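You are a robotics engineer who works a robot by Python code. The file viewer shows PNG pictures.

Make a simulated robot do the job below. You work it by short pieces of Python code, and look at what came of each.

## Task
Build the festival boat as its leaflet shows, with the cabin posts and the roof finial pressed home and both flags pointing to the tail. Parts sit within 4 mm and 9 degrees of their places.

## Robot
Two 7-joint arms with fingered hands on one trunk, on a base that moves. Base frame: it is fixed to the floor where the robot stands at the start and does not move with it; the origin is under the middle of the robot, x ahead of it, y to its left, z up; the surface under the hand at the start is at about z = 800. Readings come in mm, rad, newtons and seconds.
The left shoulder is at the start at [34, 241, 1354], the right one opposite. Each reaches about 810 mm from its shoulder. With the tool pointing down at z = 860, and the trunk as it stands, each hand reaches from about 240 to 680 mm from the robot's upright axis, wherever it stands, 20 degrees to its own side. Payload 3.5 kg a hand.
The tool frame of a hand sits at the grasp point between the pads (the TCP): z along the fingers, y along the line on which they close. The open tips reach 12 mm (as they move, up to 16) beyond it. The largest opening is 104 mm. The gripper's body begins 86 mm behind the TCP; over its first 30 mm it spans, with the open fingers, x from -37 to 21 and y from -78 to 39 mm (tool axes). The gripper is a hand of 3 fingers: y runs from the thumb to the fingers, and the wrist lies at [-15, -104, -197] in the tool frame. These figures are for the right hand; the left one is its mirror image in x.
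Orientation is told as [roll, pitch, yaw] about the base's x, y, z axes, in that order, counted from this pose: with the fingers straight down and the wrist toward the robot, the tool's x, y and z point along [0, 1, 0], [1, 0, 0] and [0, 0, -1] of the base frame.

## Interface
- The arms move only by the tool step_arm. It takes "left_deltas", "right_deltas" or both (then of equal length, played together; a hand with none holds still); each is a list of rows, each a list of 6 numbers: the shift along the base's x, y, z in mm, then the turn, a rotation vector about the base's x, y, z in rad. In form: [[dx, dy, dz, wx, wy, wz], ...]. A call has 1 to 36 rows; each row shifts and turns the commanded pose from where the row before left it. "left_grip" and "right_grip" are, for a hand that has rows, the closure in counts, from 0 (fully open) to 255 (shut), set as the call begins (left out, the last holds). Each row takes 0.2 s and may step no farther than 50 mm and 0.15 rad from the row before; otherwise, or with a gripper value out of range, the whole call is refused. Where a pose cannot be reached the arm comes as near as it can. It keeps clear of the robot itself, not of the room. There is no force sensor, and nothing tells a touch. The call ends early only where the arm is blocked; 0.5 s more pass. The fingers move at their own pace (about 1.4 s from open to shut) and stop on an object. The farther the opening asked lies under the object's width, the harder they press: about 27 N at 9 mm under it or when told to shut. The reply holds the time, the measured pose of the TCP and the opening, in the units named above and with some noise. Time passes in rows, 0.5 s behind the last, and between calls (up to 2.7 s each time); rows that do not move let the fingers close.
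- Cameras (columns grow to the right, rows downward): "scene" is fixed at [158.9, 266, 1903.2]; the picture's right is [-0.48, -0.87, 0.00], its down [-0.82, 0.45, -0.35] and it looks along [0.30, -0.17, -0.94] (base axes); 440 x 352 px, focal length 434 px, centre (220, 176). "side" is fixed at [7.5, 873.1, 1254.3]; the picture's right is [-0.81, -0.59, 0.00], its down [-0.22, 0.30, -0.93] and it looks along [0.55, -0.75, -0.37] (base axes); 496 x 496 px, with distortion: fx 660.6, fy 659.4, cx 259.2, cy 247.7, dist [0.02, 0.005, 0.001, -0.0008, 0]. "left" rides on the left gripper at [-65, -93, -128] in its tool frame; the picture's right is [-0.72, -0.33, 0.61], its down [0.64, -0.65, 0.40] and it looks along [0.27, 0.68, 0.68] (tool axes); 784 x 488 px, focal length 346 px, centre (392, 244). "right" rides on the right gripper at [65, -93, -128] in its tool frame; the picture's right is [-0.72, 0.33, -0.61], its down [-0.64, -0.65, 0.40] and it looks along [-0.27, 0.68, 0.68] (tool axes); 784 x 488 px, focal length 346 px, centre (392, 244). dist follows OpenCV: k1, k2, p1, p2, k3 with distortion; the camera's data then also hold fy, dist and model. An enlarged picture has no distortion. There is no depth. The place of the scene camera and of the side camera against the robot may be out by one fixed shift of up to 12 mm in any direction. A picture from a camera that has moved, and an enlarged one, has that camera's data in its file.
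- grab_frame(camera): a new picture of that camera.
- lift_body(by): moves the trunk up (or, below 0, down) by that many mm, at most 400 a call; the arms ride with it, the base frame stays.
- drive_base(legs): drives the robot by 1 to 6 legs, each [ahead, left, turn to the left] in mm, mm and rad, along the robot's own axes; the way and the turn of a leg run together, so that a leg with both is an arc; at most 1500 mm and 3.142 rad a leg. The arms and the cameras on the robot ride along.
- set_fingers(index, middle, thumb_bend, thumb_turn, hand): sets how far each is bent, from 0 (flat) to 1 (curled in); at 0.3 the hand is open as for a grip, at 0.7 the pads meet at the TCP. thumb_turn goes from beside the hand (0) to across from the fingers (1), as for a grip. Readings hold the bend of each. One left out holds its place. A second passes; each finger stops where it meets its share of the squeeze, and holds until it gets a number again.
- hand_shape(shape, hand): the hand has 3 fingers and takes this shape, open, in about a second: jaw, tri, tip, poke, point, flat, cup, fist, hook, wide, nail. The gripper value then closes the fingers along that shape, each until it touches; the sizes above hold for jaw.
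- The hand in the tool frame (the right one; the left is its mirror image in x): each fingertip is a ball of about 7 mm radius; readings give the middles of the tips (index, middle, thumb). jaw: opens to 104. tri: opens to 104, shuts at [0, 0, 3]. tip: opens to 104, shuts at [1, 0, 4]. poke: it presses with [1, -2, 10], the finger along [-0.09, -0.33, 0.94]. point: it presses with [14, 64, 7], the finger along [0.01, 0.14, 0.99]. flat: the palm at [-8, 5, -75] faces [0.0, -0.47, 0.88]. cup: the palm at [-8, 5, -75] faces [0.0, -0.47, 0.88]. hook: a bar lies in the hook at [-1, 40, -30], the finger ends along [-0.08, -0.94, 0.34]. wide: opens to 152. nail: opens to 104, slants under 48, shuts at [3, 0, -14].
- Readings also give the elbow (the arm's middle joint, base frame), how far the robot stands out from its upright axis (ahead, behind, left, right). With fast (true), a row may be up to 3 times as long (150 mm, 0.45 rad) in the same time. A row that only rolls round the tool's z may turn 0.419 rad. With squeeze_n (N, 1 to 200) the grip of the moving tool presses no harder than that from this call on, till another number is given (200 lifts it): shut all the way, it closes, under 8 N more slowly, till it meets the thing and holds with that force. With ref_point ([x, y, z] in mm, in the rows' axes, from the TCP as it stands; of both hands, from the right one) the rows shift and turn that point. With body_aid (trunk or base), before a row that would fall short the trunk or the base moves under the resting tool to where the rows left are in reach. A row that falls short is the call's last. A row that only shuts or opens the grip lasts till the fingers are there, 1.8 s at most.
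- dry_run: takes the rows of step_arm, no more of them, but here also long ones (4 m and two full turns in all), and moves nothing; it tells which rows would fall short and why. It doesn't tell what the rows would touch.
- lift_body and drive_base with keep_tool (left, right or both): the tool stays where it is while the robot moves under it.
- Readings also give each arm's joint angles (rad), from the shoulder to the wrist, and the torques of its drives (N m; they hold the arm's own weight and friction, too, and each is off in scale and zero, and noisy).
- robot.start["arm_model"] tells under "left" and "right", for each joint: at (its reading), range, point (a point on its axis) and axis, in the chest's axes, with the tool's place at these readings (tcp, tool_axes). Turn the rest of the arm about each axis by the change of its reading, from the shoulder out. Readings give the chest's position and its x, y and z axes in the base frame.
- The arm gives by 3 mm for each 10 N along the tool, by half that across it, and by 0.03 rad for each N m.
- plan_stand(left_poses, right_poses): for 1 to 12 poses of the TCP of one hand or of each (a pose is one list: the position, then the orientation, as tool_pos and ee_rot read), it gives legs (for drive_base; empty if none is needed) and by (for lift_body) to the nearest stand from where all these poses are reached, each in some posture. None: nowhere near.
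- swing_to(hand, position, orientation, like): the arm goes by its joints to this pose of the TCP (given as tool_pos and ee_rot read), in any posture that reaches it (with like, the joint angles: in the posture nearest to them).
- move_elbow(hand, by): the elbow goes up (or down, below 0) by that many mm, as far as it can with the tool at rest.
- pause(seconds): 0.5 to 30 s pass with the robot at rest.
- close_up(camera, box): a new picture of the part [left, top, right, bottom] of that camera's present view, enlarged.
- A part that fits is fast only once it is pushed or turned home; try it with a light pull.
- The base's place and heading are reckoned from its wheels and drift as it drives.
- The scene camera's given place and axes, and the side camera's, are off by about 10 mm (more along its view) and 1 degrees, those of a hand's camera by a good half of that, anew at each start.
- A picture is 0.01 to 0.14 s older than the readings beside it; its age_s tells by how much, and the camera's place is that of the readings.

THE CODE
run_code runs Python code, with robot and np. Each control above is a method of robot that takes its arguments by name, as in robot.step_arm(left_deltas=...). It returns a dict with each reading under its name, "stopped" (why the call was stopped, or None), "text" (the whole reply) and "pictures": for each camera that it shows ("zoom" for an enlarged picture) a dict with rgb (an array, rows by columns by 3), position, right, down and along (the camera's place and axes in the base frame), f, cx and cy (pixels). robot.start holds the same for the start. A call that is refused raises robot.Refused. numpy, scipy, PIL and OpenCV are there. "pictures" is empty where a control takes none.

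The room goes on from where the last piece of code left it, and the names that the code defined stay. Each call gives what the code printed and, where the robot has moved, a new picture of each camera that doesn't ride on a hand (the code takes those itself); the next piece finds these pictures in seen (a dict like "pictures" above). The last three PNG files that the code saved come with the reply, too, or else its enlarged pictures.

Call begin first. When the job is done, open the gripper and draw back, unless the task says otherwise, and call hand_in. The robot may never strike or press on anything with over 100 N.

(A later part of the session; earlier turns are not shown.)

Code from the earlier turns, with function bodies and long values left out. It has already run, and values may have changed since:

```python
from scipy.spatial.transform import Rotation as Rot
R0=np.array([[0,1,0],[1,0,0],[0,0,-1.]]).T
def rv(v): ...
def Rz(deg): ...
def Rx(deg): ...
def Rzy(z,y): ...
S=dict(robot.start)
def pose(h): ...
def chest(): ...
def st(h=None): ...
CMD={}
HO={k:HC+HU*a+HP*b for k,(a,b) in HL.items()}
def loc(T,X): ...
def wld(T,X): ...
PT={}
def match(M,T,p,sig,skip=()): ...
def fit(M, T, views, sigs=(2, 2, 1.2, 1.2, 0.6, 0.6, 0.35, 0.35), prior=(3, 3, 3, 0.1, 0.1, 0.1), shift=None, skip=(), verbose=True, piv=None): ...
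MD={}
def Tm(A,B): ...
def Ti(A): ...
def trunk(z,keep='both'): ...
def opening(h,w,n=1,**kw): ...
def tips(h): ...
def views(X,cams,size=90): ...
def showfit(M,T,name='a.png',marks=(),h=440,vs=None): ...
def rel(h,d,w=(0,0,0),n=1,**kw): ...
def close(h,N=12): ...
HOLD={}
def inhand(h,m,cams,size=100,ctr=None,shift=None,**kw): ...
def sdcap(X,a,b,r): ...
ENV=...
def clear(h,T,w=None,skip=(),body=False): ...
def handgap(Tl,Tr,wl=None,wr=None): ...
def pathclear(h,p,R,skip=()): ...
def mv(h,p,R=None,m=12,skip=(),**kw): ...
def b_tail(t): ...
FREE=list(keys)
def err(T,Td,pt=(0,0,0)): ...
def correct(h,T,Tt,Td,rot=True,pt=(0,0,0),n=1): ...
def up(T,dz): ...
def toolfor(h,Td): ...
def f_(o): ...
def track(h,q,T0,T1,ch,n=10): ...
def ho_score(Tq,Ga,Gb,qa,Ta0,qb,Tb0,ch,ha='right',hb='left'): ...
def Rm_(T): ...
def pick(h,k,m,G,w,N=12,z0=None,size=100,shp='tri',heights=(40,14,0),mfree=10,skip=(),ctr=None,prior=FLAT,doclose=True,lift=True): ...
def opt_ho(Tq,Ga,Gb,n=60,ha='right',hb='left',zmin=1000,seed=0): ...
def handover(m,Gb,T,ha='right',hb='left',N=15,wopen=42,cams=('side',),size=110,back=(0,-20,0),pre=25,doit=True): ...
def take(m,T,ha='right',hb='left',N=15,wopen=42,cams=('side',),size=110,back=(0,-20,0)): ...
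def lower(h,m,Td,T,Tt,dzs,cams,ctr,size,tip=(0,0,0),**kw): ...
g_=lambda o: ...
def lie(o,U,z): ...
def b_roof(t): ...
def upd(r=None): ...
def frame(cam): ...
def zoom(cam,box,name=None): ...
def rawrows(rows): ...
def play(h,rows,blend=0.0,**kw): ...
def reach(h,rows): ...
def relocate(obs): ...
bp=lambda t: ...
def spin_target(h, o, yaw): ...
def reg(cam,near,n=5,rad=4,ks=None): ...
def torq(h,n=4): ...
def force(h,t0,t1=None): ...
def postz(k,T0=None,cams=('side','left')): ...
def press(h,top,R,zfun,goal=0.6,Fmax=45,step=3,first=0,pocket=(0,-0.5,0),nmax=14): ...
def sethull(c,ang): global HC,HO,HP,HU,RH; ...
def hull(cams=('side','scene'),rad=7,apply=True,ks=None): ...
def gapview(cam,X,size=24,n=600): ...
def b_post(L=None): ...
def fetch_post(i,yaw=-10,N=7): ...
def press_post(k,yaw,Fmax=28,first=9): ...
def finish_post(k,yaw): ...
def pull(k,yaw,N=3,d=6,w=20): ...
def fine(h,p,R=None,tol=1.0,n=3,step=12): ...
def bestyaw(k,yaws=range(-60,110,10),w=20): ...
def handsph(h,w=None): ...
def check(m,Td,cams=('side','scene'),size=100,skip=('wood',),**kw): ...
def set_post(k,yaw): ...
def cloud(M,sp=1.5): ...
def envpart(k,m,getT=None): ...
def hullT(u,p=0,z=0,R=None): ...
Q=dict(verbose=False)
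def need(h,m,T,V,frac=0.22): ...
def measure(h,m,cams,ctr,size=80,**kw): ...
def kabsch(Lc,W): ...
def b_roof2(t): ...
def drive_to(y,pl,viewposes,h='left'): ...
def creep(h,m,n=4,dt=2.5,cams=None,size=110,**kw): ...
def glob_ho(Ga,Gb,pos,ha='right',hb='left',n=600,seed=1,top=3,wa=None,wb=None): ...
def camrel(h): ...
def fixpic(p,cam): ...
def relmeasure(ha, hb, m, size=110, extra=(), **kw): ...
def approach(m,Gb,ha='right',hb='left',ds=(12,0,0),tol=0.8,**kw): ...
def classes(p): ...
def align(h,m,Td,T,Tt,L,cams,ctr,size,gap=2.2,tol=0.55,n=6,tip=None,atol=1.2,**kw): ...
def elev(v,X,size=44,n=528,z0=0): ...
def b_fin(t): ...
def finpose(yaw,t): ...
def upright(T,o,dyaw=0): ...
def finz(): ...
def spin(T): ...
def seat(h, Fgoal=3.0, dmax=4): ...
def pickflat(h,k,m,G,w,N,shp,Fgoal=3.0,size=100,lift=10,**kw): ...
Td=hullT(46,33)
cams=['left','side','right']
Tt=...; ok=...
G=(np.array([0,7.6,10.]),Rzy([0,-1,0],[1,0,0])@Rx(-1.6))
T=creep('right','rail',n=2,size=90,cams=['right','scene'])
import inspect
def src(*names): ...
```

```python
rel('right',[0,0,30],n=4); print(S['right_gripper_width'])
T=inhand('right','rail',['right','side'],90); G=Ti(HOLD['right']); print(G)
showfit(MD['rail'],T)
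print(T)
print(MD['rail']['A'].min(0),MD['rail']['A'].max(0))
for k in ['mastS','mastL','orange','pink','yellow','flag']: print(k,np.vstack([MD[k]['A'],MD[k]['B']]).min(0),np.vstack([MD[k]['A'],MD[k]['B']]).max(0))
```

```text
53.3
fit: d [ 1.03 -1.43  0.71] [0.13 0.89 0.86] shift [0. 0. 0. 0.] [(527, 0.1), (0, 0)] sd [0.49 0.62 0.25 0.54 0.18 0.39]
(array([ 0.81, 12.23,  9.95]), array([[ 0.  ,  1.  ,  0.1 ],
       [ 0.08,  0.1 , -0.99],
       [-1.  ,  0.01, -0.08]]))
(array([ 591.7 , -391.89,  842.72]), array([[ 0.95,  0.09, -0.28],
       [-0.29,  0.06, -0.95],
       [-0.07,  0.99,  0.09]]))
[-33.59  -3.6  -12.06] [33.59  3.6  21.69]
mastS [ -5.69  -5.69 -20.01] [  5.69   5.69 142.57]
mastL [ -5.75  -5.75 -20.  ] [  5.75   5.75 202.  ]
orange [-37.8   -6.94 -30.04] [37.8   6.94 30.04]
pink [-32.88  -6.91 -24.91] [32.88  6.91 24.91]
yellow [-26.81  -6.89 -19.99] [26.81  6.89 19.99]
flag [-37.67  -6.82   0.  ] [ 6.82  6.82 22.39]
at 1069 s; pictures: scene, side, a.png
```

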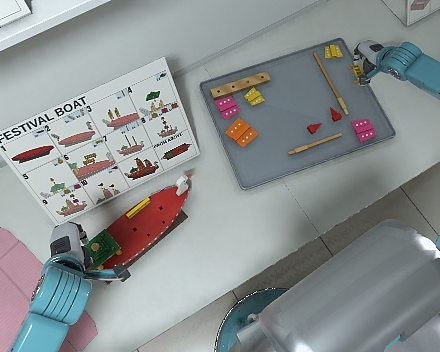

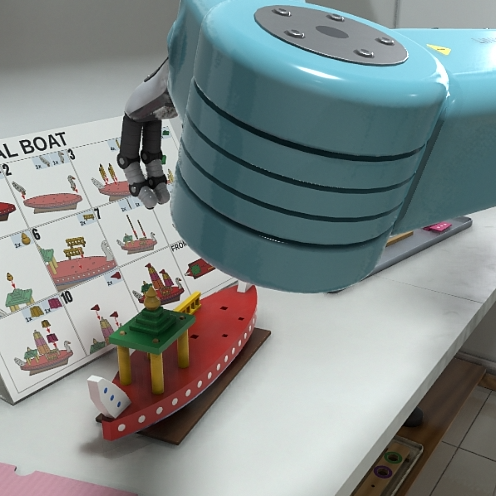

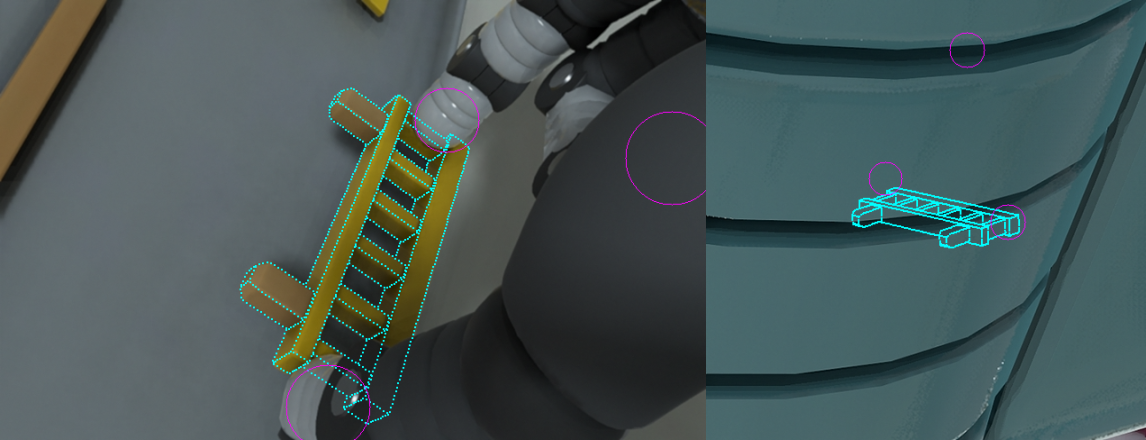

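```python
mv('right',[560,-380,960],m=5,step=20)
print(S['right_gripper_width'])
trunk(1230)
T=inhand('right','rail',['right'],90); Ga=Ti(HOLD['right']); print(Ga)
res={}
for sg in (1,-1):
    Gb=(np.array([0,0,15.6]),Rzy([0,0,-1],[0,sg,0]))
    I=(np.zeros(3),np.eye(3))
    print(sg,'gap',handgap(Gb,Ga,26,53),handgap(Gb,Ga,6,60),handgap(Gb,Ga,6,70))
    res[sg]=glob_ho(Ga,Gb,[480,100,1060],n=500)
st()
```

```text
53.3
fit: d [ 0.53 -0.56 -0.14] [-0.69 -0.71  0.41] shift  [(532, 0.1)] sd [0.49 0.65 0.27 0.57 0.18 0.41]
(array([ 0.46, 12.71, 10.25]), array([[-0.01,  1.  ,  0.09],
       [ 0.09,  0.09, -0.99],
       [-1.  , -0.  , -0.09]]))
1 gap (1.1, [-10.0, 28.0, -14.0], [-12.0, 9.0, -33.0]) (10.1, [14.0, 33.0, -19.0], [-12.0, 9.0, -33.0]) (10.1, [14.0, 33.0, -19.0], [-12.0, 9.0, -33.0])
6 found
-0.2 0.2 zA [0.69 0.72 0.02] zB [ 0.05  0.1  -0.99]
-0.22 0.18 zA [0.37 0.89 0.26] zB [ 0.16  0.31 -0.94]
-0.27 0.17 zA [0.94 0.24 0.23] zB [ 0.35 -0.08 -0.93]
-1 gap (2.0, [-0.0, -28.0, -18.0], [-12.0, 9.0, -33.0]) (9.5, [-0.0, -19.0, -18.0], [-12.0, 9.0, -33.0]) (9.5, [-0.0, -19.0, -18.0], [-12.0, 9.0, -33.0])
10 found
-0.08 0.15 zA [ 0.94 -0.35 -0.07] zB [-0.16 -0.53 -0.83]
-0.08 0.24 zA [ 0.55 -0.3  -0.78] zB [-0.49 -0.86 -0.13]
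-0.09 0.18 zA [ 0.72 -0.69 -0.05] zB [-0.51 -0.64 -0.58]
left [419.49, 430.8, 1060.27] [-0.001, -0.002, 0.0003] w 22.7 q [1.497, 1.454, -1.264, 2.381, 1.121, -1.292, 0.983] elb [128.33, 653.22, 1223.47]
right [561.11, -378.37, 959.87] [-0.005, -0.032, -0.2937] w 53.0 q [1.552, 1.244, -1.653, 1.51, 1.07, -0.829, 0.784] elb [179.82, -402.87, 1212.97]
chest [41.6, 115.4, 1231.4] [0.9941, -0.0054, -0.1079] base [3.7, 114.8, -0.005]
at 1072 s; pictures: scene, side, 3549_zoom.png
```

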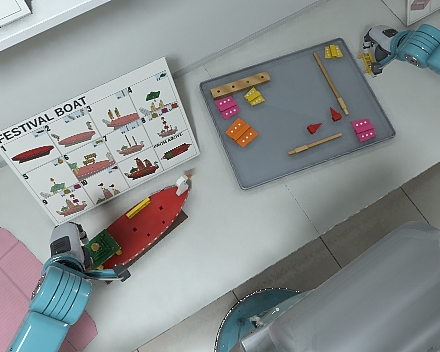

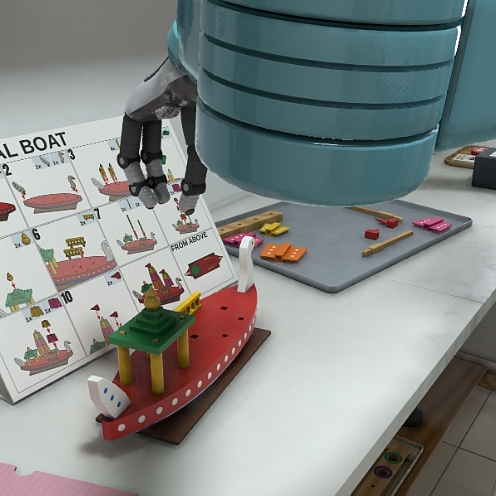

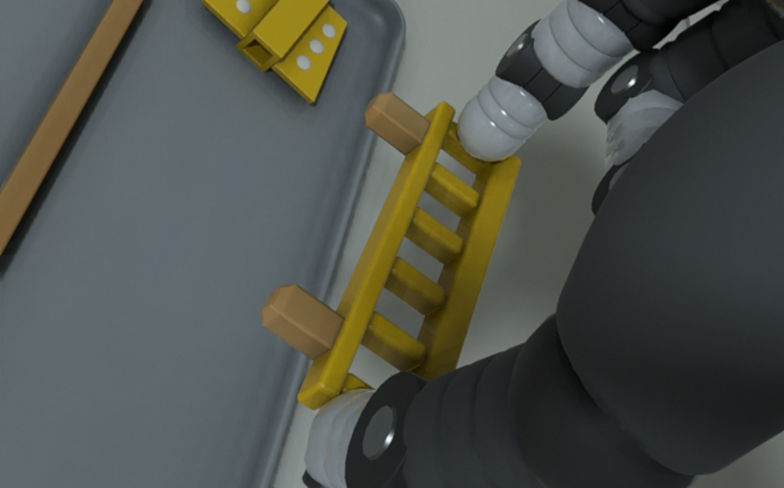

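```python
cands=[]
for sg in (-1,1):
    Gb=(np.array([0,0,15.6]),Rzy([0,0,-1],[0,sg,0]))
    print(sg,[handgap(Gb,Ga,w,53)[0] for w in (22,18,14)])
    for Tq in res[sg][:2]:
        cands.append((sg,opt_ho(Tq,Ga,Gb,n=90,zmin=1020)))
```

```text
-1 [3.5, 4.9, 6.4]
0.08942614560388709 0.26 [ 612.95  204.38 1088.7 ] zA [ 0.86 -0.18 -0.48] zB [-0.36  0.19 -0.91] (0.5, array([ 1.58,  0.13, -1.55,  1.61,  0.29, -1.04,  0.18]), array([ 361.56, -136.05, 1200.58])) (0.26, array([ 1.83,  0.05, -1.5 ,  0.64,  1.48, -1.53,  0.25]), array([ 361.4 ,  339.94, 1277.81]))
0.07732909644491767 0.26 [ 558.17  183.1  1040.81] zA [ 0.61 -0.52 -0.6 ] zB [-0.5   0.21 -0.84] (0.32, array([ 1.68, -0.08, -1.66,  1.5 ,  0.6 , -1.45,  0.34]), array([ 358.93,  -75.08, 1226.33])) (0.26, array([ 1.71,  0.06, -1.45,  0.64,  1.68, -1.59, -0.07]), array([ 365.18,  344.09, 1243.46]))
1 [3.0, 4.9, 6.9]
-0.16660902838385397 0.22 [ 505.64  132.6  1079.64] zA [0.28 0.95 0.14] zB [-0.05  0.26 -0.97] (0.33, array([ 1.67,  0.41, -2.21,  1.17, -2.54, -1.42,  2.51]), array([ 345.52, -225.03, 1209.7 ])) (0.22, array([ 1.74,  0.08, -1.37,  0.91,  1.93, -1.68, -1.  ]), array([ 364.79,  350.52, 1252.64]))
-0.16153768673710275 0.22 [ 496.87   98.28 1099.76] zA [0.18 0.94 0.27] zB [-0.13  0.39 -0.91] (0.22, array([ 1.58,  0.41, -2.14,  1.02, -2.55, -1.69,  2.59]), array([ 343.09, -224.3 , 1185.54])) (0.22, array([ 1.82, -0.18, -1.42,  0.57,  1.91, -1.79, -0.92]), array([ 350.59,  273.02, 1275.04]))
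at 1072 s; pictures: none, as the robot has not moved
```

```python
GBr2=(np.array([0,0,15.6]),Rzy([0,0,-1],[0,-1,0]))
ch=chest(); qa=np.array(S['right_joint angles']); qb=np.array(S['left_joint angles'])
for i in (0,1):
  for y in (200,160,120,80):
    for x in (600,560,520):
        Tq=(np.array([x,y,1050.]),cands[i][1][1]); r=ho_score(Tq,Ga,GBr2,qa,pose('right'),qb,pose('left'),ch)
        if r: print(i,x,y,r[1][0],r[2][0],r[2][1].round(2),clear('right',r[3])[:2],clear('left',r[4])[:2])
```

```text
0 600 200 0.48 0.25 [ 1.76  0.13 -1.51  0.85  1.44 -1.49  0.37] (110.7, 'leaflet') (61.9, 'leaflet')
0 560 200 0.39 0.22 [ 1.78  0.27 -1.55  1.18  1.47 -1.5   0.57] (131.9, 'swan') (96.5, 'leaflet')
0 520 200 0.3 0.2 [ 1.81  0.36 -1.57  1.43  1.48 -1.5   0.72] (129.3, 'swan') (123.0, 'swan')
0 600 160 0.47 0.24 [ 1.77 -0.01 -1.51  0.7   1.44 -1.48  0.36] (110.8, 'leaflet') (62.0, 'leaflet')
0 560 160 0.37 0.22 [ 1.79  0.15 -1.55  1.08  1.47 -1.49  0.59] (141.1, 'swan') (96.6, 'leaflet')
0 520 160 0.28 0.2 [ 1.81  0.24 -1.58  1.34  1.49 -1.5   0.76] (135.4, 'swan') (126.7, 'swan')
0 600 120 0.45 0.19 [ 1.77 -0.21 -1.49  0.41  1.43 -1.47  0.28] (110.9, 'leaflet') (62.1, 'leaflet')
0 560 120 0.36 0.22 [ 1.79  0.01 -1.55  0.94  1.46 -1.49  0.58] (144.6, 'swan') (96.8, 'leaflet')
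0 520 120 0.25 0.19 [ 1.82  0.12 -1.58  1.23  1.49 -1.5   0.77] (138.1, 'swan') (131.4, 'leaflet')
0 560 80 0.33 0.21 [ 1.79 -0.15 -1.54  0.74  1.46 -1.49  0.54] (145.7, 'leaflet') (99.2, 'leaflet')
0 520 80 0.22 0.19 [ 1.81 -0.02 -1.58  1.08  1.49 -1.5   0.76] (150.7, 'swan') (133.3, 'leaflet')
1 560 200 0.27 0.26 [ 1.73  0.1  -1.45  0.67  1.7  -1.61 -0.09] (128.9, 'leaflet') (90.9, 'leaflet')
1 520 200 0.27 0.24 [ 1.73  0.28 -1.48  1.07  1.73 -1.57  0.14] (134.9, 'swan') (120.0, 'swan')
1 560 160 0.4 0.25 [ 1.74 -0.06 -1.44  0.48  1.68 -1.61 -0.12] (129.1, 'leaflet') (91.0, 'leaflet')
1 520 160 0.4 0.23 [ 1.73  0.16 -1.47  0.98  1.72 -1.56  0.16] (128.7, 'swan') (123.2, 'swan')
1 520 120 0.41 0.23 [ 1.73  0.03 -1.47  0.85  1.71 -1.56  0.16] (132.0, 'swan') (125.8, 'leaflet')
1 520 80 0.39 0.22 [ 1.74 -0.13 -1.46  0.64  1.69 -1.57  0.12] (144.7, 'swan') (132.1, 'leaflet')
at 1072 s; pictures: none, as the robot has not moved
```

```python
Tq=(np.array([520,120,1050.]),cands[1][1][1])
mv('right',[540,-250,1040],step=25); 
Ta=Tm(Tq,Ga); mv('right',Ta[0],Ta[1],step=22,astep=0.09); print(S['right_gripper_width'])
T=inhand('right','rail',['right'],90); Ga=Ti(HOLD['right']); print(Ga[0])
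opening('left',19)
Tb=Tm(T,GBr2); print(Tb)
mv('left',Tb[0]-70*Tb[1][:,2]+[0,60,0],Tb[1],step=30)
mv('left',Tb[0]-45*Tb[1][:,2],Tb[1],step=20)
T=relmeasure('right','left','rail',90); showfit(MD['rail'],T); st()
```

```text
53.0
fit: d [-0.47  0.56 -0.01] [ 0.81  0.32 -0.47] shift  [(456, 0.12)] sd [0.52 0.69 0.27 0.6  0.2  0.45]
[ 0.79 12.25 10.08]
(array([ 527.13,  118.51, 1063.45]), array([[ 0.62,  0.59, -0.52],
       [ 0.76, -0.61,  0.22],
       [-0.19, -0.53, -0.83]]))
Traceback (most recent call last):
  File "code124", line 7, in <module>
    mv('left',Tb[0]-70*Tb[1][:,2]+[0,60,0],Tb[1],step=30)
    ~~^^^^^^^^^^^^^^^^^^^^^^^^^^^^^^^^^^^^^^^^^^^^^^^^^^^
  File "code38", line 36, in mv
    if c[0]<m: raise RuntimeError('clearance %s'%(c,))
               ^^^^^^^^^^^^^^^^^^^^^^^^^^^^^^^^^^^^^^^
RuntimeError: clearance (9.5, 'hand', ())
at 1080 s; pictures: scene, side, 3556_zoom.png
```

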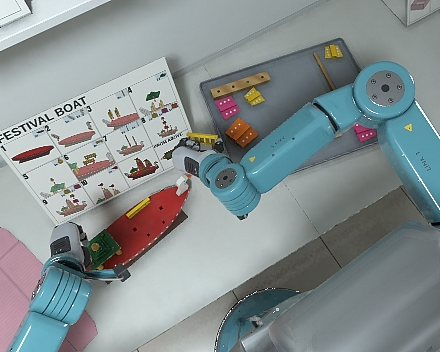

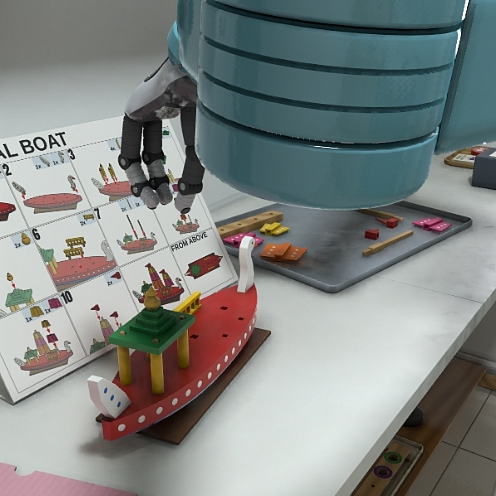

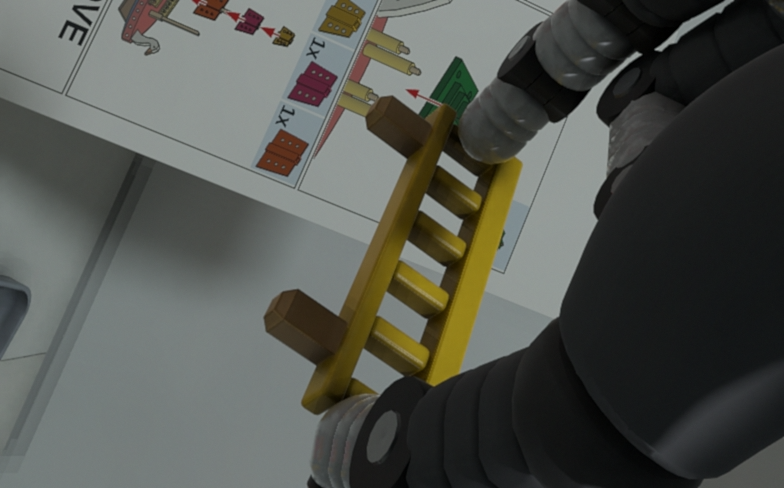

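```python
def route(h,Tg,m=20,n=300,sd=70,seed=0,skip=(),T0=None):
    # one way-point path with best clearance; returns list of poses
    rng=np.random.default_rng(seed); T0=T0 or (CMD[h][0].copy(),CMD[h][1].copy()); ot='left' if h=='right' else 'right'; To=pose(ot)
    def seg(A,B,k=12):
        w=Rot.from_matrix(B[1]@A[1].T).as_rotvec(); o=[]
        for t in np.linspace(0,1,k+1)[1:]:
            T=(A[0]+t*(B[0]-A[0]),rv(w*t)@A[1]); o.append(min(clear(h,T,skip=skip)[0],(handgap(T,To) if h=='left' else handgap(To,T))[0]))
        return min(o)
    c=seg(T0,Tg,24)
    if c>=m: return [Tg]
    w=Rot.from_matrix(Tg[1]@T0[1].T).as_rotvec(); best=None; ch=chest(); q=np.array(S[h+'_joint angles'])
    for i in range(n):
        t=rng.uniform(0.2,0.9); W=(T0[0]+t*(Tg[0]-T0[0])+rng.normal(0,sd,3),rv(w*rng.uniform(0,1))@T0[1])
        L=np.linalg.norm(W[0]-T0[0])+np.linalg.norm(W[0]-Tg[0])
        if best and m-0.03*L<best[0]: continue
        c=seg(W,Tg)
        if best and min(c,m)-0.03*L<best[0]: continue
        c=min(c,seg(T0,W)); s=min(c,m)-0.03*L
        if best is None or s>best[0]:
            a=track(h,q,T0,W,ch,6)
            if a[0]>0.1: best=(s,c,W)
    print('route',best[1],best[2][0]); return [best[2],Tg]
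Ts=(Tb[0]-50*Tb[1][:,2]-15*T[1][:,1],Tb[1])
print([handgap((Tb[0]-d*Tb[1][:,2]-e*T[1][:,1],Tb[1]),pose('right'))[0] for d,e in[(100,15),(70,15),(50,15),(50,0),(25,0),(25,5),(10,0),(0,0)]])
P=route('left',Ts,m=22)
```

```text
[81.9, 56.6, 41.7, 31.7, 15.4, 19.9, 10.0, 4.4]
route 25.0 [ 556.4   190.2  1149.27]
at 1080 s; pictures: none, as the robot has not moved
```

```python
for W in P: mv('left',W[0],W[1],step=25)
T=relmeasure('right','left','rail',90); showfit(MD['rail'],T); print(Tm(Ti(T),pose('left'))); st()
```

```text
Traceback (most recent call last):
  File "code126", line 1, in <module>
    for W in P: mv('left',W[0],W[1],step=25)
                ~~^^^^^^^^^^^^^^^^^^^^^^^^^^
  File "code38", line 37, in mv
    return go(h,p,R,**kw)
  File "code16", line 20, in go
    if not ok: raise RuntimeError(t)
               ^^^^^^^^^^^^^^^^^^^^^
RuntimeError: left hand would fall short: row 5, 6 (row 5: the arm is stretched; short by 8.0 mm and 0.017 rad; no clear posture reaches the last pose from here; it does with the base 100.0 mm ahead and 0.0 to the left; it does with the tool turned by [-0.017, -0.506, -0.122] rad about the base axes; with body_aid the robot looks for a place from which the rows are in reach)
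at 1083 s; pictures: scene, side
```

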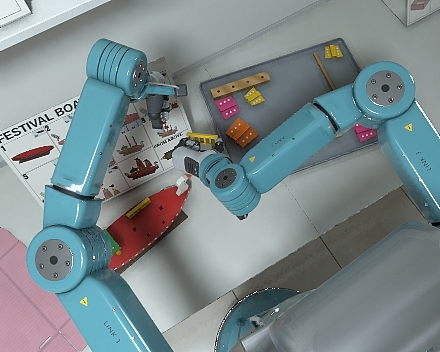

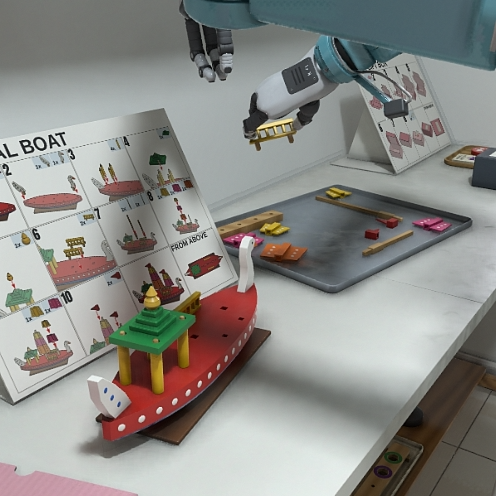

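```python
mv('right',CMD['right'][0]+[-40,0,0],step=15)
T=inhand('right','rail',['right'],90); Tb=Tm(T,GBr2)
Ts=(Tb[0]-50*Tb[1][:,2]-15*T[1][:,1],Tb[1])
P=route('left',Ts,m=22,sd=40)
for W in P: mv('left',W[0],W[1],step=25)
T=relmeasure('right','left','rail',90); showfit(MD['rail'],T); print(Tm(Ti(T),pose('left'))); st()
```

```text
fit: d [-0.29  0.46 -0.23] [-0.01 -0.47 -0.2 ] shift  [(431, 0.12)] sd [0.56 0.72 0.3  0.64 0.21 0.46]
fit: d [-0.57  1.62 -0.75] [ 0.37  0.15 -0.21] shift [ 0.    0.   -0.19  0.63] [(424, 0.25), (465, 0.16)] sd [0.18 0.18 0.49 0.32 0.19 0.16]
(array([ -0.6 , -15.18,  67.77]), array([[ 1.  ,  0.01, -0.  ],
       [ 0.01, -1.  , -0.01],
       [-0.  ,  0.01, -1.  ]]))
left [521.08, 96.12, 1099.57] [-0.23, 0.55, -0.8097] w 19.8 q [1.733, -0.072, -1.288, 0.73, 1.583, -1.689, 0.147] elb [358.23, 305.08, 1255.87]
right [478.27, 126.01, 1065.67] [-0.913, 0.142, 0.9663] w 52.9 q [1.857, 0.089, -1.796, 1.988, 0.716, -1.581, 0.637] elb [357.14, -126.42, 1282.87]
chest [41.3, 116.1, 1233.6] [0.9944, -0.0054, -0.1058] base [3.8, 114.8, -0.005]
at 1086 s; pictures: scene, side, a.png
```

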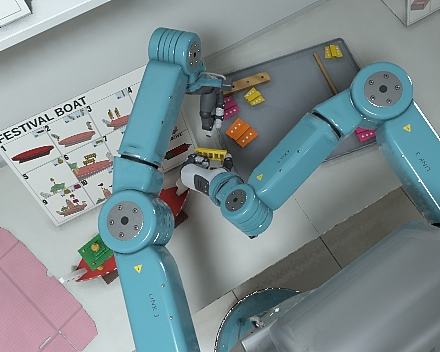

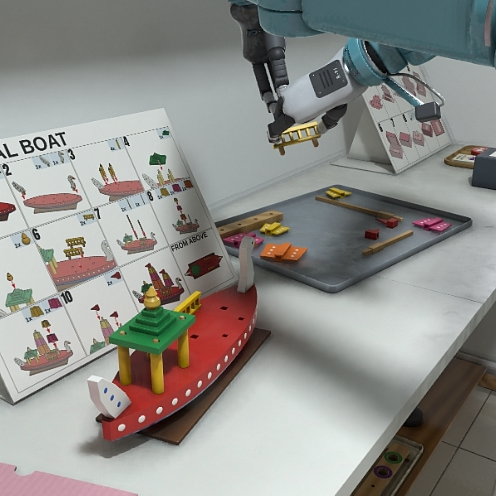

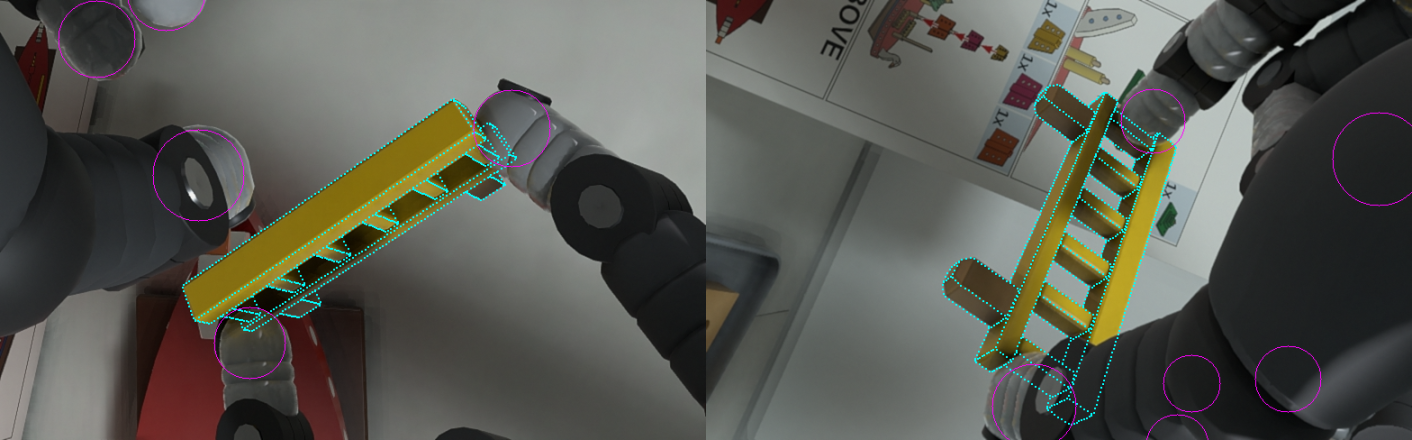

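```python
T,ok=approach('rail',GBr2,ds=(25,10,0,0),size=90); print(ok); showfit(MD['rail'],T)
```

```text
taker off by [ -0.6  -15.18  52.19]
 taker off by [ 1.53 -0.93 22.67]
 taker off by [-0.78  0.82 11.8 ]
 taker off by [-0.4  -0.14 -0.54]
True
at 1089 s; pictures: scene, side, a.png
```

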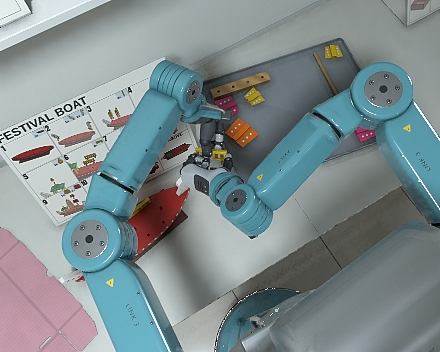

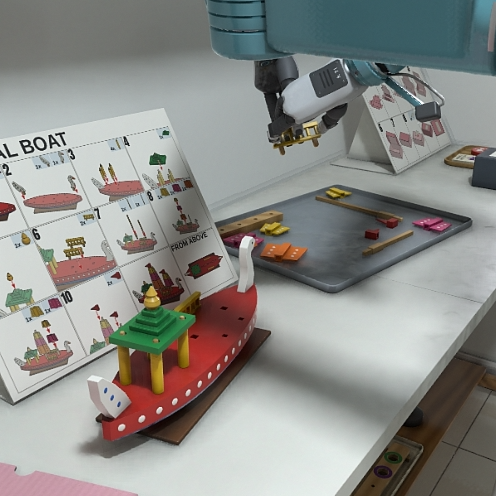

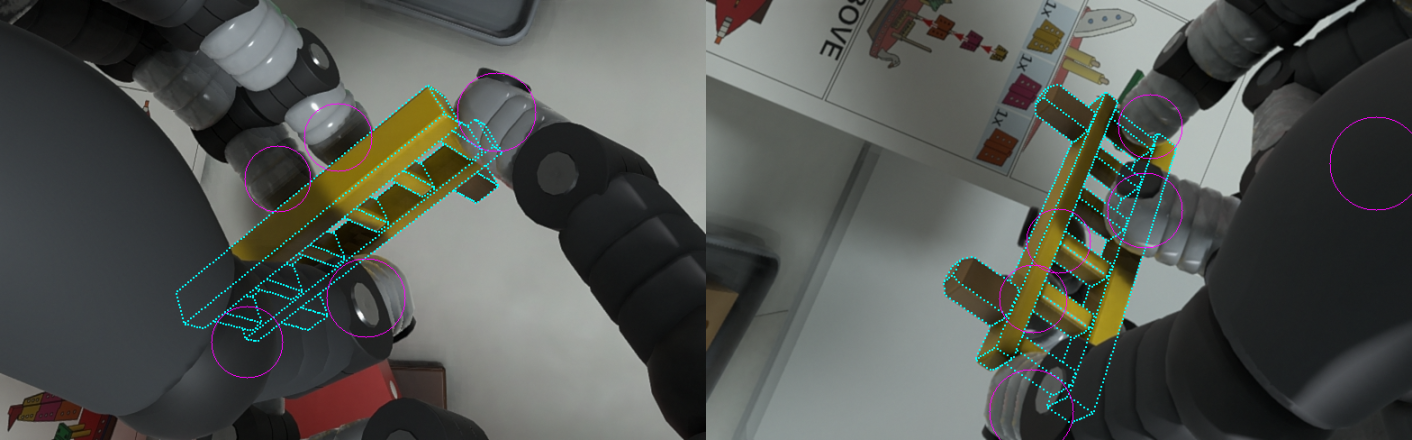

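```python
close('left',10); HOLD['left']=Tm(Ti(pose('left')),T)
if S['left_gripper_width']<0.5: raise RuntimeError('nothing')
opening('right',56,2); rel('right',-6*pose('right')[1][:,2],n=2); opening('right',70,2)
rel('right',-25*pose('right')[1][:,2],n=3)
T=inhand('left','rail',['left','right'],90,prior=(3,3,3,.2,.2,.2)); showfit(MD['rail'],T); print(Ti(HOLD['left']),S['left_gripper_width'])
```

```text
left closed 1.6 [[-8.3, 4.0, 3.1], [8.2, 7.7, 3.3], [1.3, -9.1, 1.4]]
fit: d [-5.26  0.77 -0.13] [-0.29 -2.38  2.36] shift [0.   0.   0.06 0.54] [(164, 0.16), (268, 0.12)] sd [0.26 0.37 0.58 0.62 0.29 0.4 ]
(array([ 7.08, -1.09, 14.13]), array([[ 1.  , -0.04, -0.04],
       [-0.04, -1.  ,  0.01],
       [-0.04, -0.  , -1.  ]])) 0.8
at 1096 s; pictures: scene, side, a.png
```

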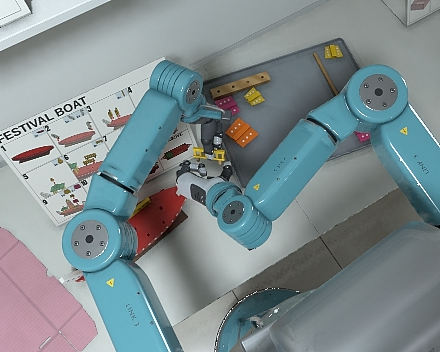

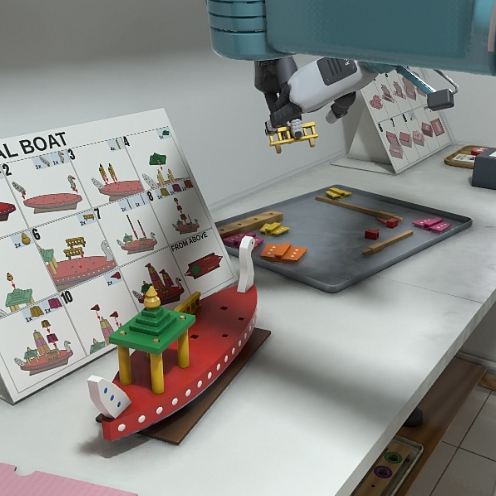

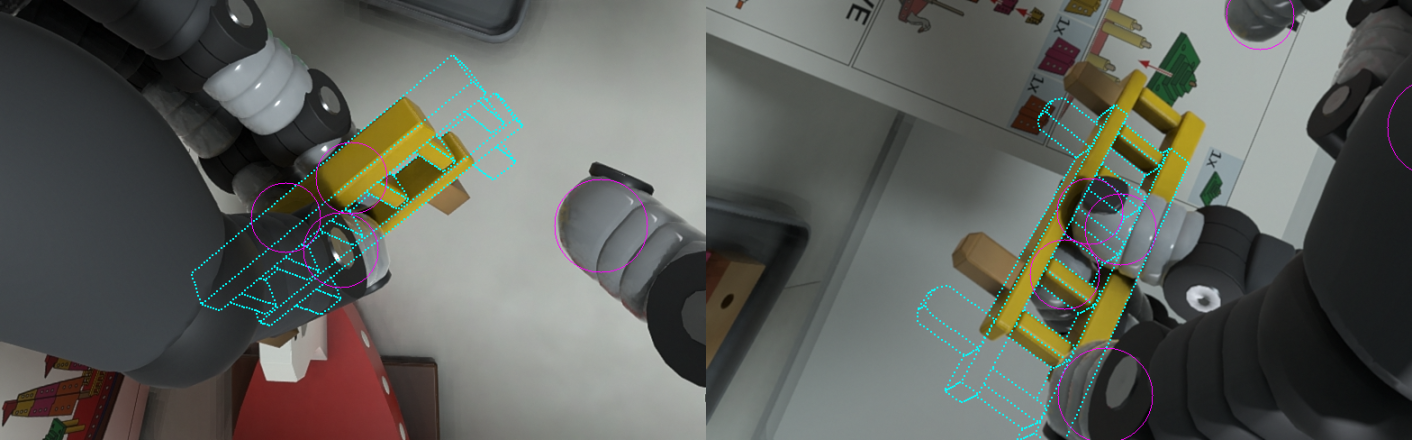

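```python
rel('right',-30*pose('right')[1][:,2]+np.array([0,-10,0]),n=3)
def multifit(h,m,cams,size,offs,**kw):
    T0=Tm(pose(h),HOLD[h]); V=[v for v in views(wld(T0,MD[m]['A'].mean(0)),cams,size) if v is not None]; out=[]
    for o in offs:
        T=fit(MD[m],(wld(T0,o),T0[1]),V,shift=[0 if v['cam']==h else 0.8 for v in V],verbose=False,**kw)
        n=[len(match(MD[m],T,v,0.35)[0]) for v in fit.views]; out.append((sum(n),n,T,fit.views)); print(o,n,Ti(Tm(Ti(pose(h)),T))[0])
    b=max(out,key=lambda a:a[0]); HOLD[h]=Tm(Ti(pose(h)),b[2]); fit.views=b[3]; return b[2]
T=multifit('left','rail',['left','right','side'],100,[[10,0,0],[13,0,0],[15,0,0],[0,0,0]],prior=(3,3,3,.2,.2,.2)); showfit(MD['rail'],T,h=380); print(Ti(HOLD['left']),S['left_gripper_width'])
```

```text
[10, 0, 0] [233, 506, 470] [-4.31 -1.33 13.28]
[13, 0, 0] [235, 507, 465] [-4.31 -1.33 13.29]
[15, 0, 0] [233, 506, 464] [-4.32 -1.32 13.3 ]
[0, 0, 0] [165, 302, 240] [ 7.63 -1.27 13.35]
(array([-4.31, -1.33, 13.28]), array([[ 1.  , -0.03, -0.02],
       [-0.03, -1.  , -0.01],
       [-0.02,  0.01, -1.  ]])) 2.2
at 1097 s; pictures: scene, side, a.png
```

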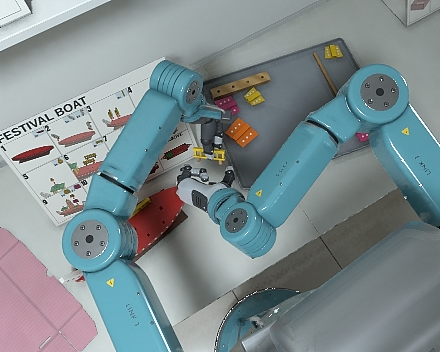

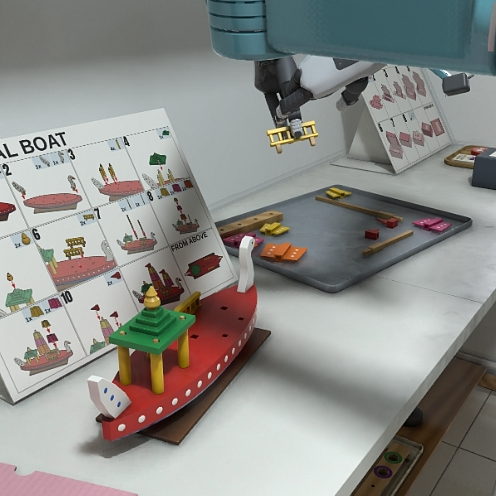

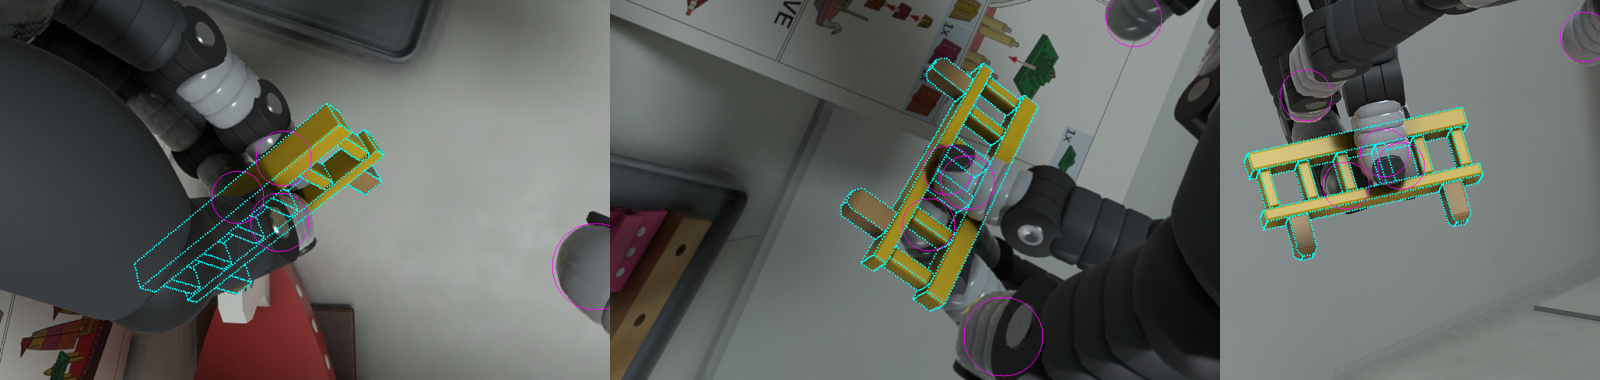

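```python
Td=spin(hullT(46,-33)); Tt=toolfor('left',Td); print(Tt, clear('left',Tt),clear('left',Tt,26,skip=('hull',)))
Tr=(np.array([430,-60,1000.]),Rz(55)@Rx(10)@R0)
mv('right',CMD['right'][0]+[-20,0,10],m=10)
Tl=toolfor('left',up(Td,220))
P=route('left',Tl,m=22,sd=50)
print(P)
```

```text
(array([456.71, 289.29, 863.08]), array([[-0.2 ,  0.98,  0.02],
       [ 0.98,  0.21, -0.01],
       [-0.02,  0.01, -1.  ]])) (1.6, 'hull', (8, 8, 4)) (14.1, 'railP', (14, 42, -19))
route -12.0 [ 460.3   260.39 1081.62]
[(array([ 460.3 ,  260.39, 1081.62]), array([[-0.03,  0.99, -0.1 ],
       [ 1.  ,  0.03, -0.01],
       [-0.01, -0.1 , -0.99]])), (array([ 456.71,  289.29, 1083.08]), array([[-0.2 ,  0.98,  0.02],
       [ 0.98,  0.21, -0.01],
       [-0.02,  0.01, -1.  ]]))]
at 1098 s; pictures: scene, side
```

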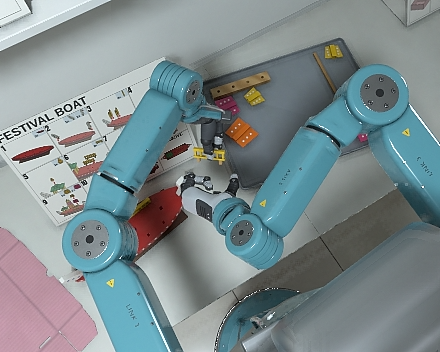

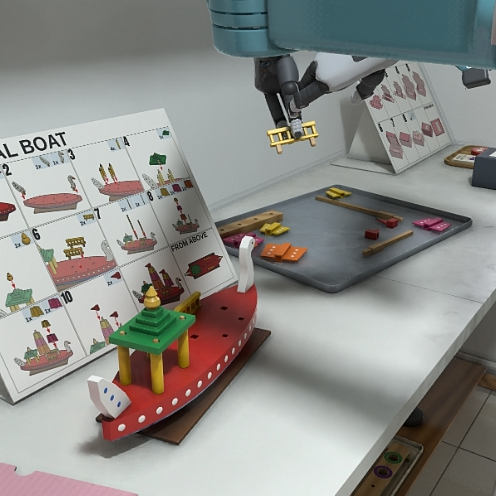

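```python
envpart('held','rail',lambda:Tm(pose('left'),HOLD['left']))
st()
print(clear('right',pose('right')),handgap(pose('left'),pose('right')))
Tr=(np.array([410,-100,1050.]),Rz(40)@Rx(5)@R0)
P=route('right',Tr,m=25,sd=60); print(P)
```

```text
left [485.98, 117.11, 1061.87] [-0.229, 0.559, -0.8187] w 2.2 q [1.672, 0.136, -1.412, 1.14, 1.663, -1.581, 0.328] elb [363.31, 364.78, 1238.17]
right [421.07, 148.7, 1112.37] [-0.912, 0.14, 0.9693] w 71.5 q [1.923, -0.016, -1.663, 2.065, 0.857, -1.759, 0.698] elb [349.53, -96.92, 1310.77]
chest [40.0, 115.2, 1239.1] [0.9946, -0.0054, -0.1035] base [3.7, 114.8, -0.005]
(71.9, 'held', (0, 43, 4)) (53.3, [-0.0, -18.0, -18.0], [0.0, 43.0, 4.0])
route 27.5 [ 412.24   79.11 1106.83]
[(array([ 412.24,   79.11, 1106.83]), array([[-0.67,  0.63,  0.39],
       [ 0.5 ,  0.78, -0.38],
       [-0.54, -0.06, -0.84]])), (array([ 410., -100., 1050.]), array([[-0.64,  0.77, -0.06],
       [ 0.76,  0.64,  0.07],
       [ 0.09,  0.  , -1.  ]]))]
at 1098 s; pictures: none, as the robot has not moved
```

```python
for W in P: mv('right',W[0],W[1],step=25,m=18)
ENV.pop('held')
mv('left',[470,220,1060],Tl[1],step=25)
trunk(1260)
hull()
Td=spin(hullT(46,-33)); Tl=toolfor('left',up(Td,50))
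mv('left',Tl[0]+[0,0,60],Tl[1],step=25); mv('left',Tl[0],Tl[1],step=15)
mv('right',[440,90,950],Rz(55)@Rx(10)@R0)
T,Tt=measure('left','rail',['left','side','right'],[0,0,0],100); err(T,Td,[0,0,-12]); showfit(MD['rail'],T,h=380,marks=[HO['r3'],HO['r4']]); st()
```

```text
hull moved [ 0.01 -0.01] -0.02 deg; n 4 med 0.02
fit: d [0.12 0.31 0.11] [ 5.14 -1.99  5.44] shift [ 0.    0.   -0.12 -0.04 -0.06 -0.03] [(260, 0.19), (291, 0.12), (288, 0.15)] sd [0.1  0.11 0.15 0.29 0.17 0.16]
   part err (bow,port,up) [ 1.13 -0.09 51.14] deg [-5.17  1.97  5.38]
left [457.33, 288.71, 913.97] [-0.017, -0.012, 0.2063] w 1.3 q [1.422, 0.77, -1.834, 2.115, 0.517, -1.382, 1.798] elb [284.56, 542.56, 1193.07]
right [439.98, 90.3, 948.17] [0.168, -0.002, 0.9593] w 71.5 q [1.297, 0.606, -1.497, 1.843, 1.203, -0.855, 0.346] elb [301.98, -275.74, 1165.67]
chest [34.4, 115.0, 1259.0] [0.996, -0.0055, -0.0893] base [3.7, 114.8, -0.005]
at 1111 s; pictures: scene, side, a.png
```

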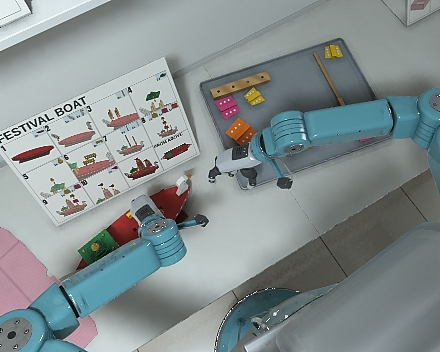

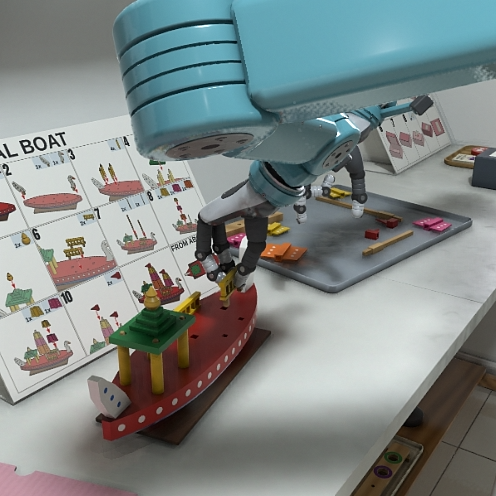

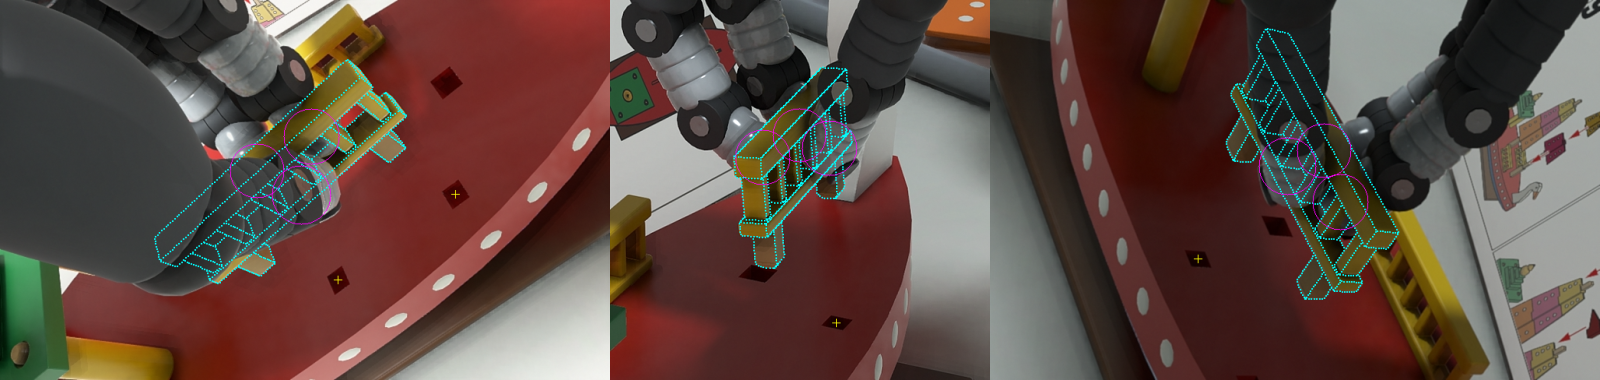

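```python
correct('left',T,Tt,up(Td,30),pt=[0,0,-12],n=5)
T,Tt=measure('left','rail',['left','side','right'],[0,0,0],100); err(T,Td,[0,0,-12])
upd(robot.pause(seconds=2))
T,Tt=measure('left','rail',['left','side','right'],[0,0,0],100); err(T,Td,[0,0,-12]); showfit(MD['rail'],T,h=380,marks=[HO['r3'],HO['r4']])
print(clear('left',toolfor('left',Td)),clear('left',toolfor('left',Td),24,skip=('hull',)),Ti(HOLD['left']))
```

```text
fit: d [0.47 0.31 0.13] [0.49 0.17 1.51] shift [ 0.   -0.   -0.05  0.   -0.04  0.  ] [(246, 0.18), (292, 0.11), (226, 0.15)] sd [0.1  0.13 0.15 0.28 0.21 0.19]
   part err (bow,port,up) [ 0.4  -0.75 29.19] deg [-0.55 -0.39  1.39]
fit: d [-0.64 -0.09 -0.19] [-0.6   0.55 -2.36] shift [ 0.   -0.   -0.05  0.03 -0.   -0.04] [(237, 0.2), (287, 0.1), (217, 0.14)] sd [0.1  0.13 0.15 0.28 0.22 0.2 ]
Traceback (most recent call last):
  File "code134", line 4, in <module>
    T,Tt=measure('left','rail',['left','side','right'],[0,0,0],100); err(T,Td,[0,0,-12]); showfit(MD['rail'],T,h=380,marks=[HO['r3'],HO['r4']])
         ~~~~~~~^^^^^^^^^^^^^^^^^^^^^^^^^^^^^^^^^^^^^^^^^^^^^^^^^^^
  File "code83", line 12, in measure
    T,Tt=_measure(h,m,cams,ctr,size,**kw); need(h,m,T,fit.views); return T,Tt
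                                           ~~~~^^^^^^^^^^^^^^^^^
  File "code83", line 6, in need
    if S[h+'_gripper_width']<need.w.get(m,0): raise RuntimeError('grip lost: width %s'%S[h+'_gripper_width'])
                                              ^^^^^^^^^^^^^^^^^^^^^^^^^^^^^^^^^^^^^^^^^^^^^^^^^^^^^^^^^^^^^^^
RuntimeError: grip lost: width 0.4
at 1115 s; pictures: scene, side, 3681_zoom.png, 3682_zoom.png, 3683_zoom.png
```

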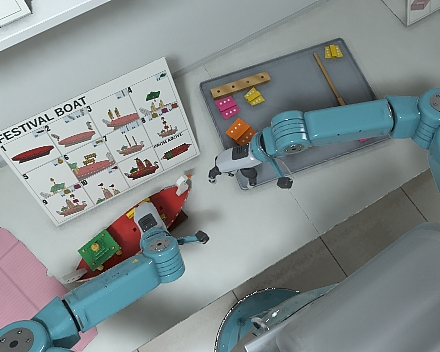

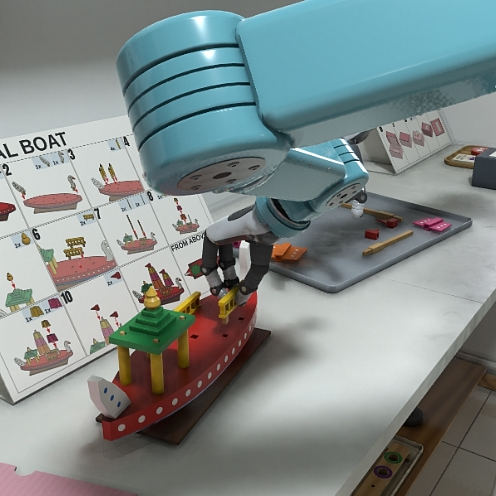

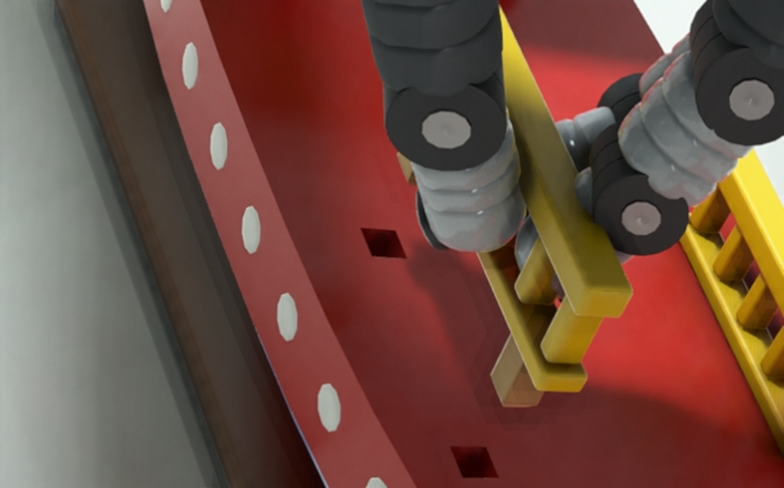

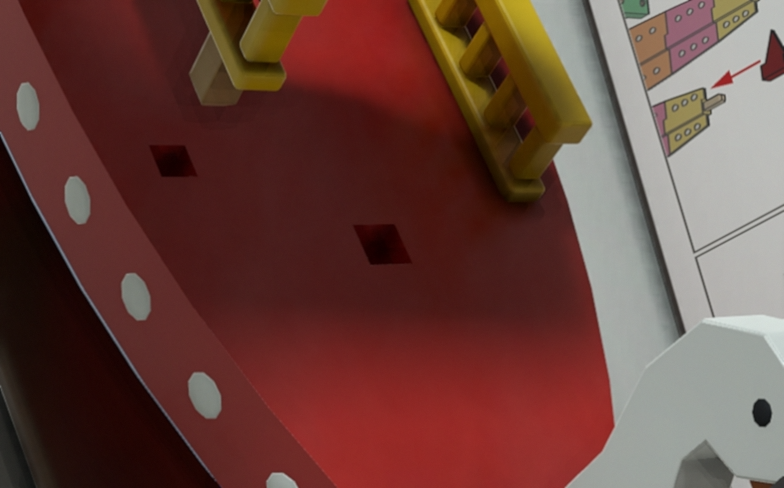

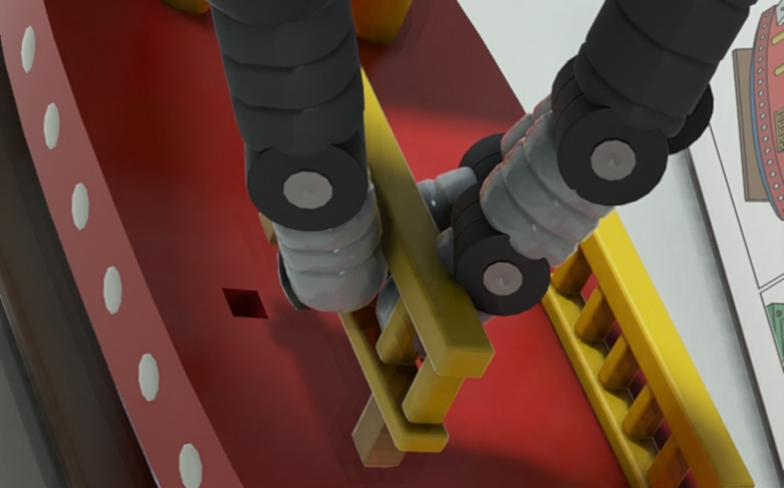

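```python
need.w['rail']=-5
for i in range(4):
    T,Tt=measure('left','rail',['left','side','right'],[0,0,0],100,verbose=False); err(T,Td,[0,0,-12]); print(S['left_fingertips'],S['left_gripper_width'])
    if i<3: upd(robot.pause(seconds=1.0))
showfit(MD['rail'],T,h=380,marks=[HO['r3'],HO['r4']])
print(clear('left',toolfor('left',Td)),clear('left',toolfor('left',Td),24,skip=('hull',)),Ti(HOLD['left']))
```

```text
part err (bow,port,up) [ 1.25 -0.49 28.78] deg [ 0.04 -0.95 -0.96]
[[-9.6, 4.3, 3.9], [8.0, 7.8, 4.1], [0.0, -7.6, 2.1]] 0.4
   part err (bow,port,up) [ 1.21 -0.57 28.76] deg [-0.02 -0.93 -0.76]
[[-9.6, 4.3, 3.9], [8.3, 5.1, 4.6], [0.0, -7.6, 2.1]] 0.4
   part err (bow,port,up) [ 1.22 -0.57 28.75] deg [ 0.01 -0.92 -0.76]
[[-9.6, 4.3, 3.9], [8.3, 5.1, 4.6], [0.0, -7.6, 2.1]] 0.4
   part err (bow,port,up) [ 1.21 -0.57 28.75] deg [ 0.01 -0.91 -0.76]
[[-9.6, 4.3, 3.9], [8.3, 5.1, 4.6], [0.0, -7.6, 2.1]] 0.4
(1.8, 'hull', (0, -8, 3)) (17.7, 'railP', (14, 41, -19)) (array([-4.07, -0.66, 13.31]), array([[ 0.99, -0.11, -0.04],
       [-0.11, -0.99, -0.1 ],
       [-0.03,  0.1 , -0.99]]))
at 1118 s; pictures: scene, side, a.png
```

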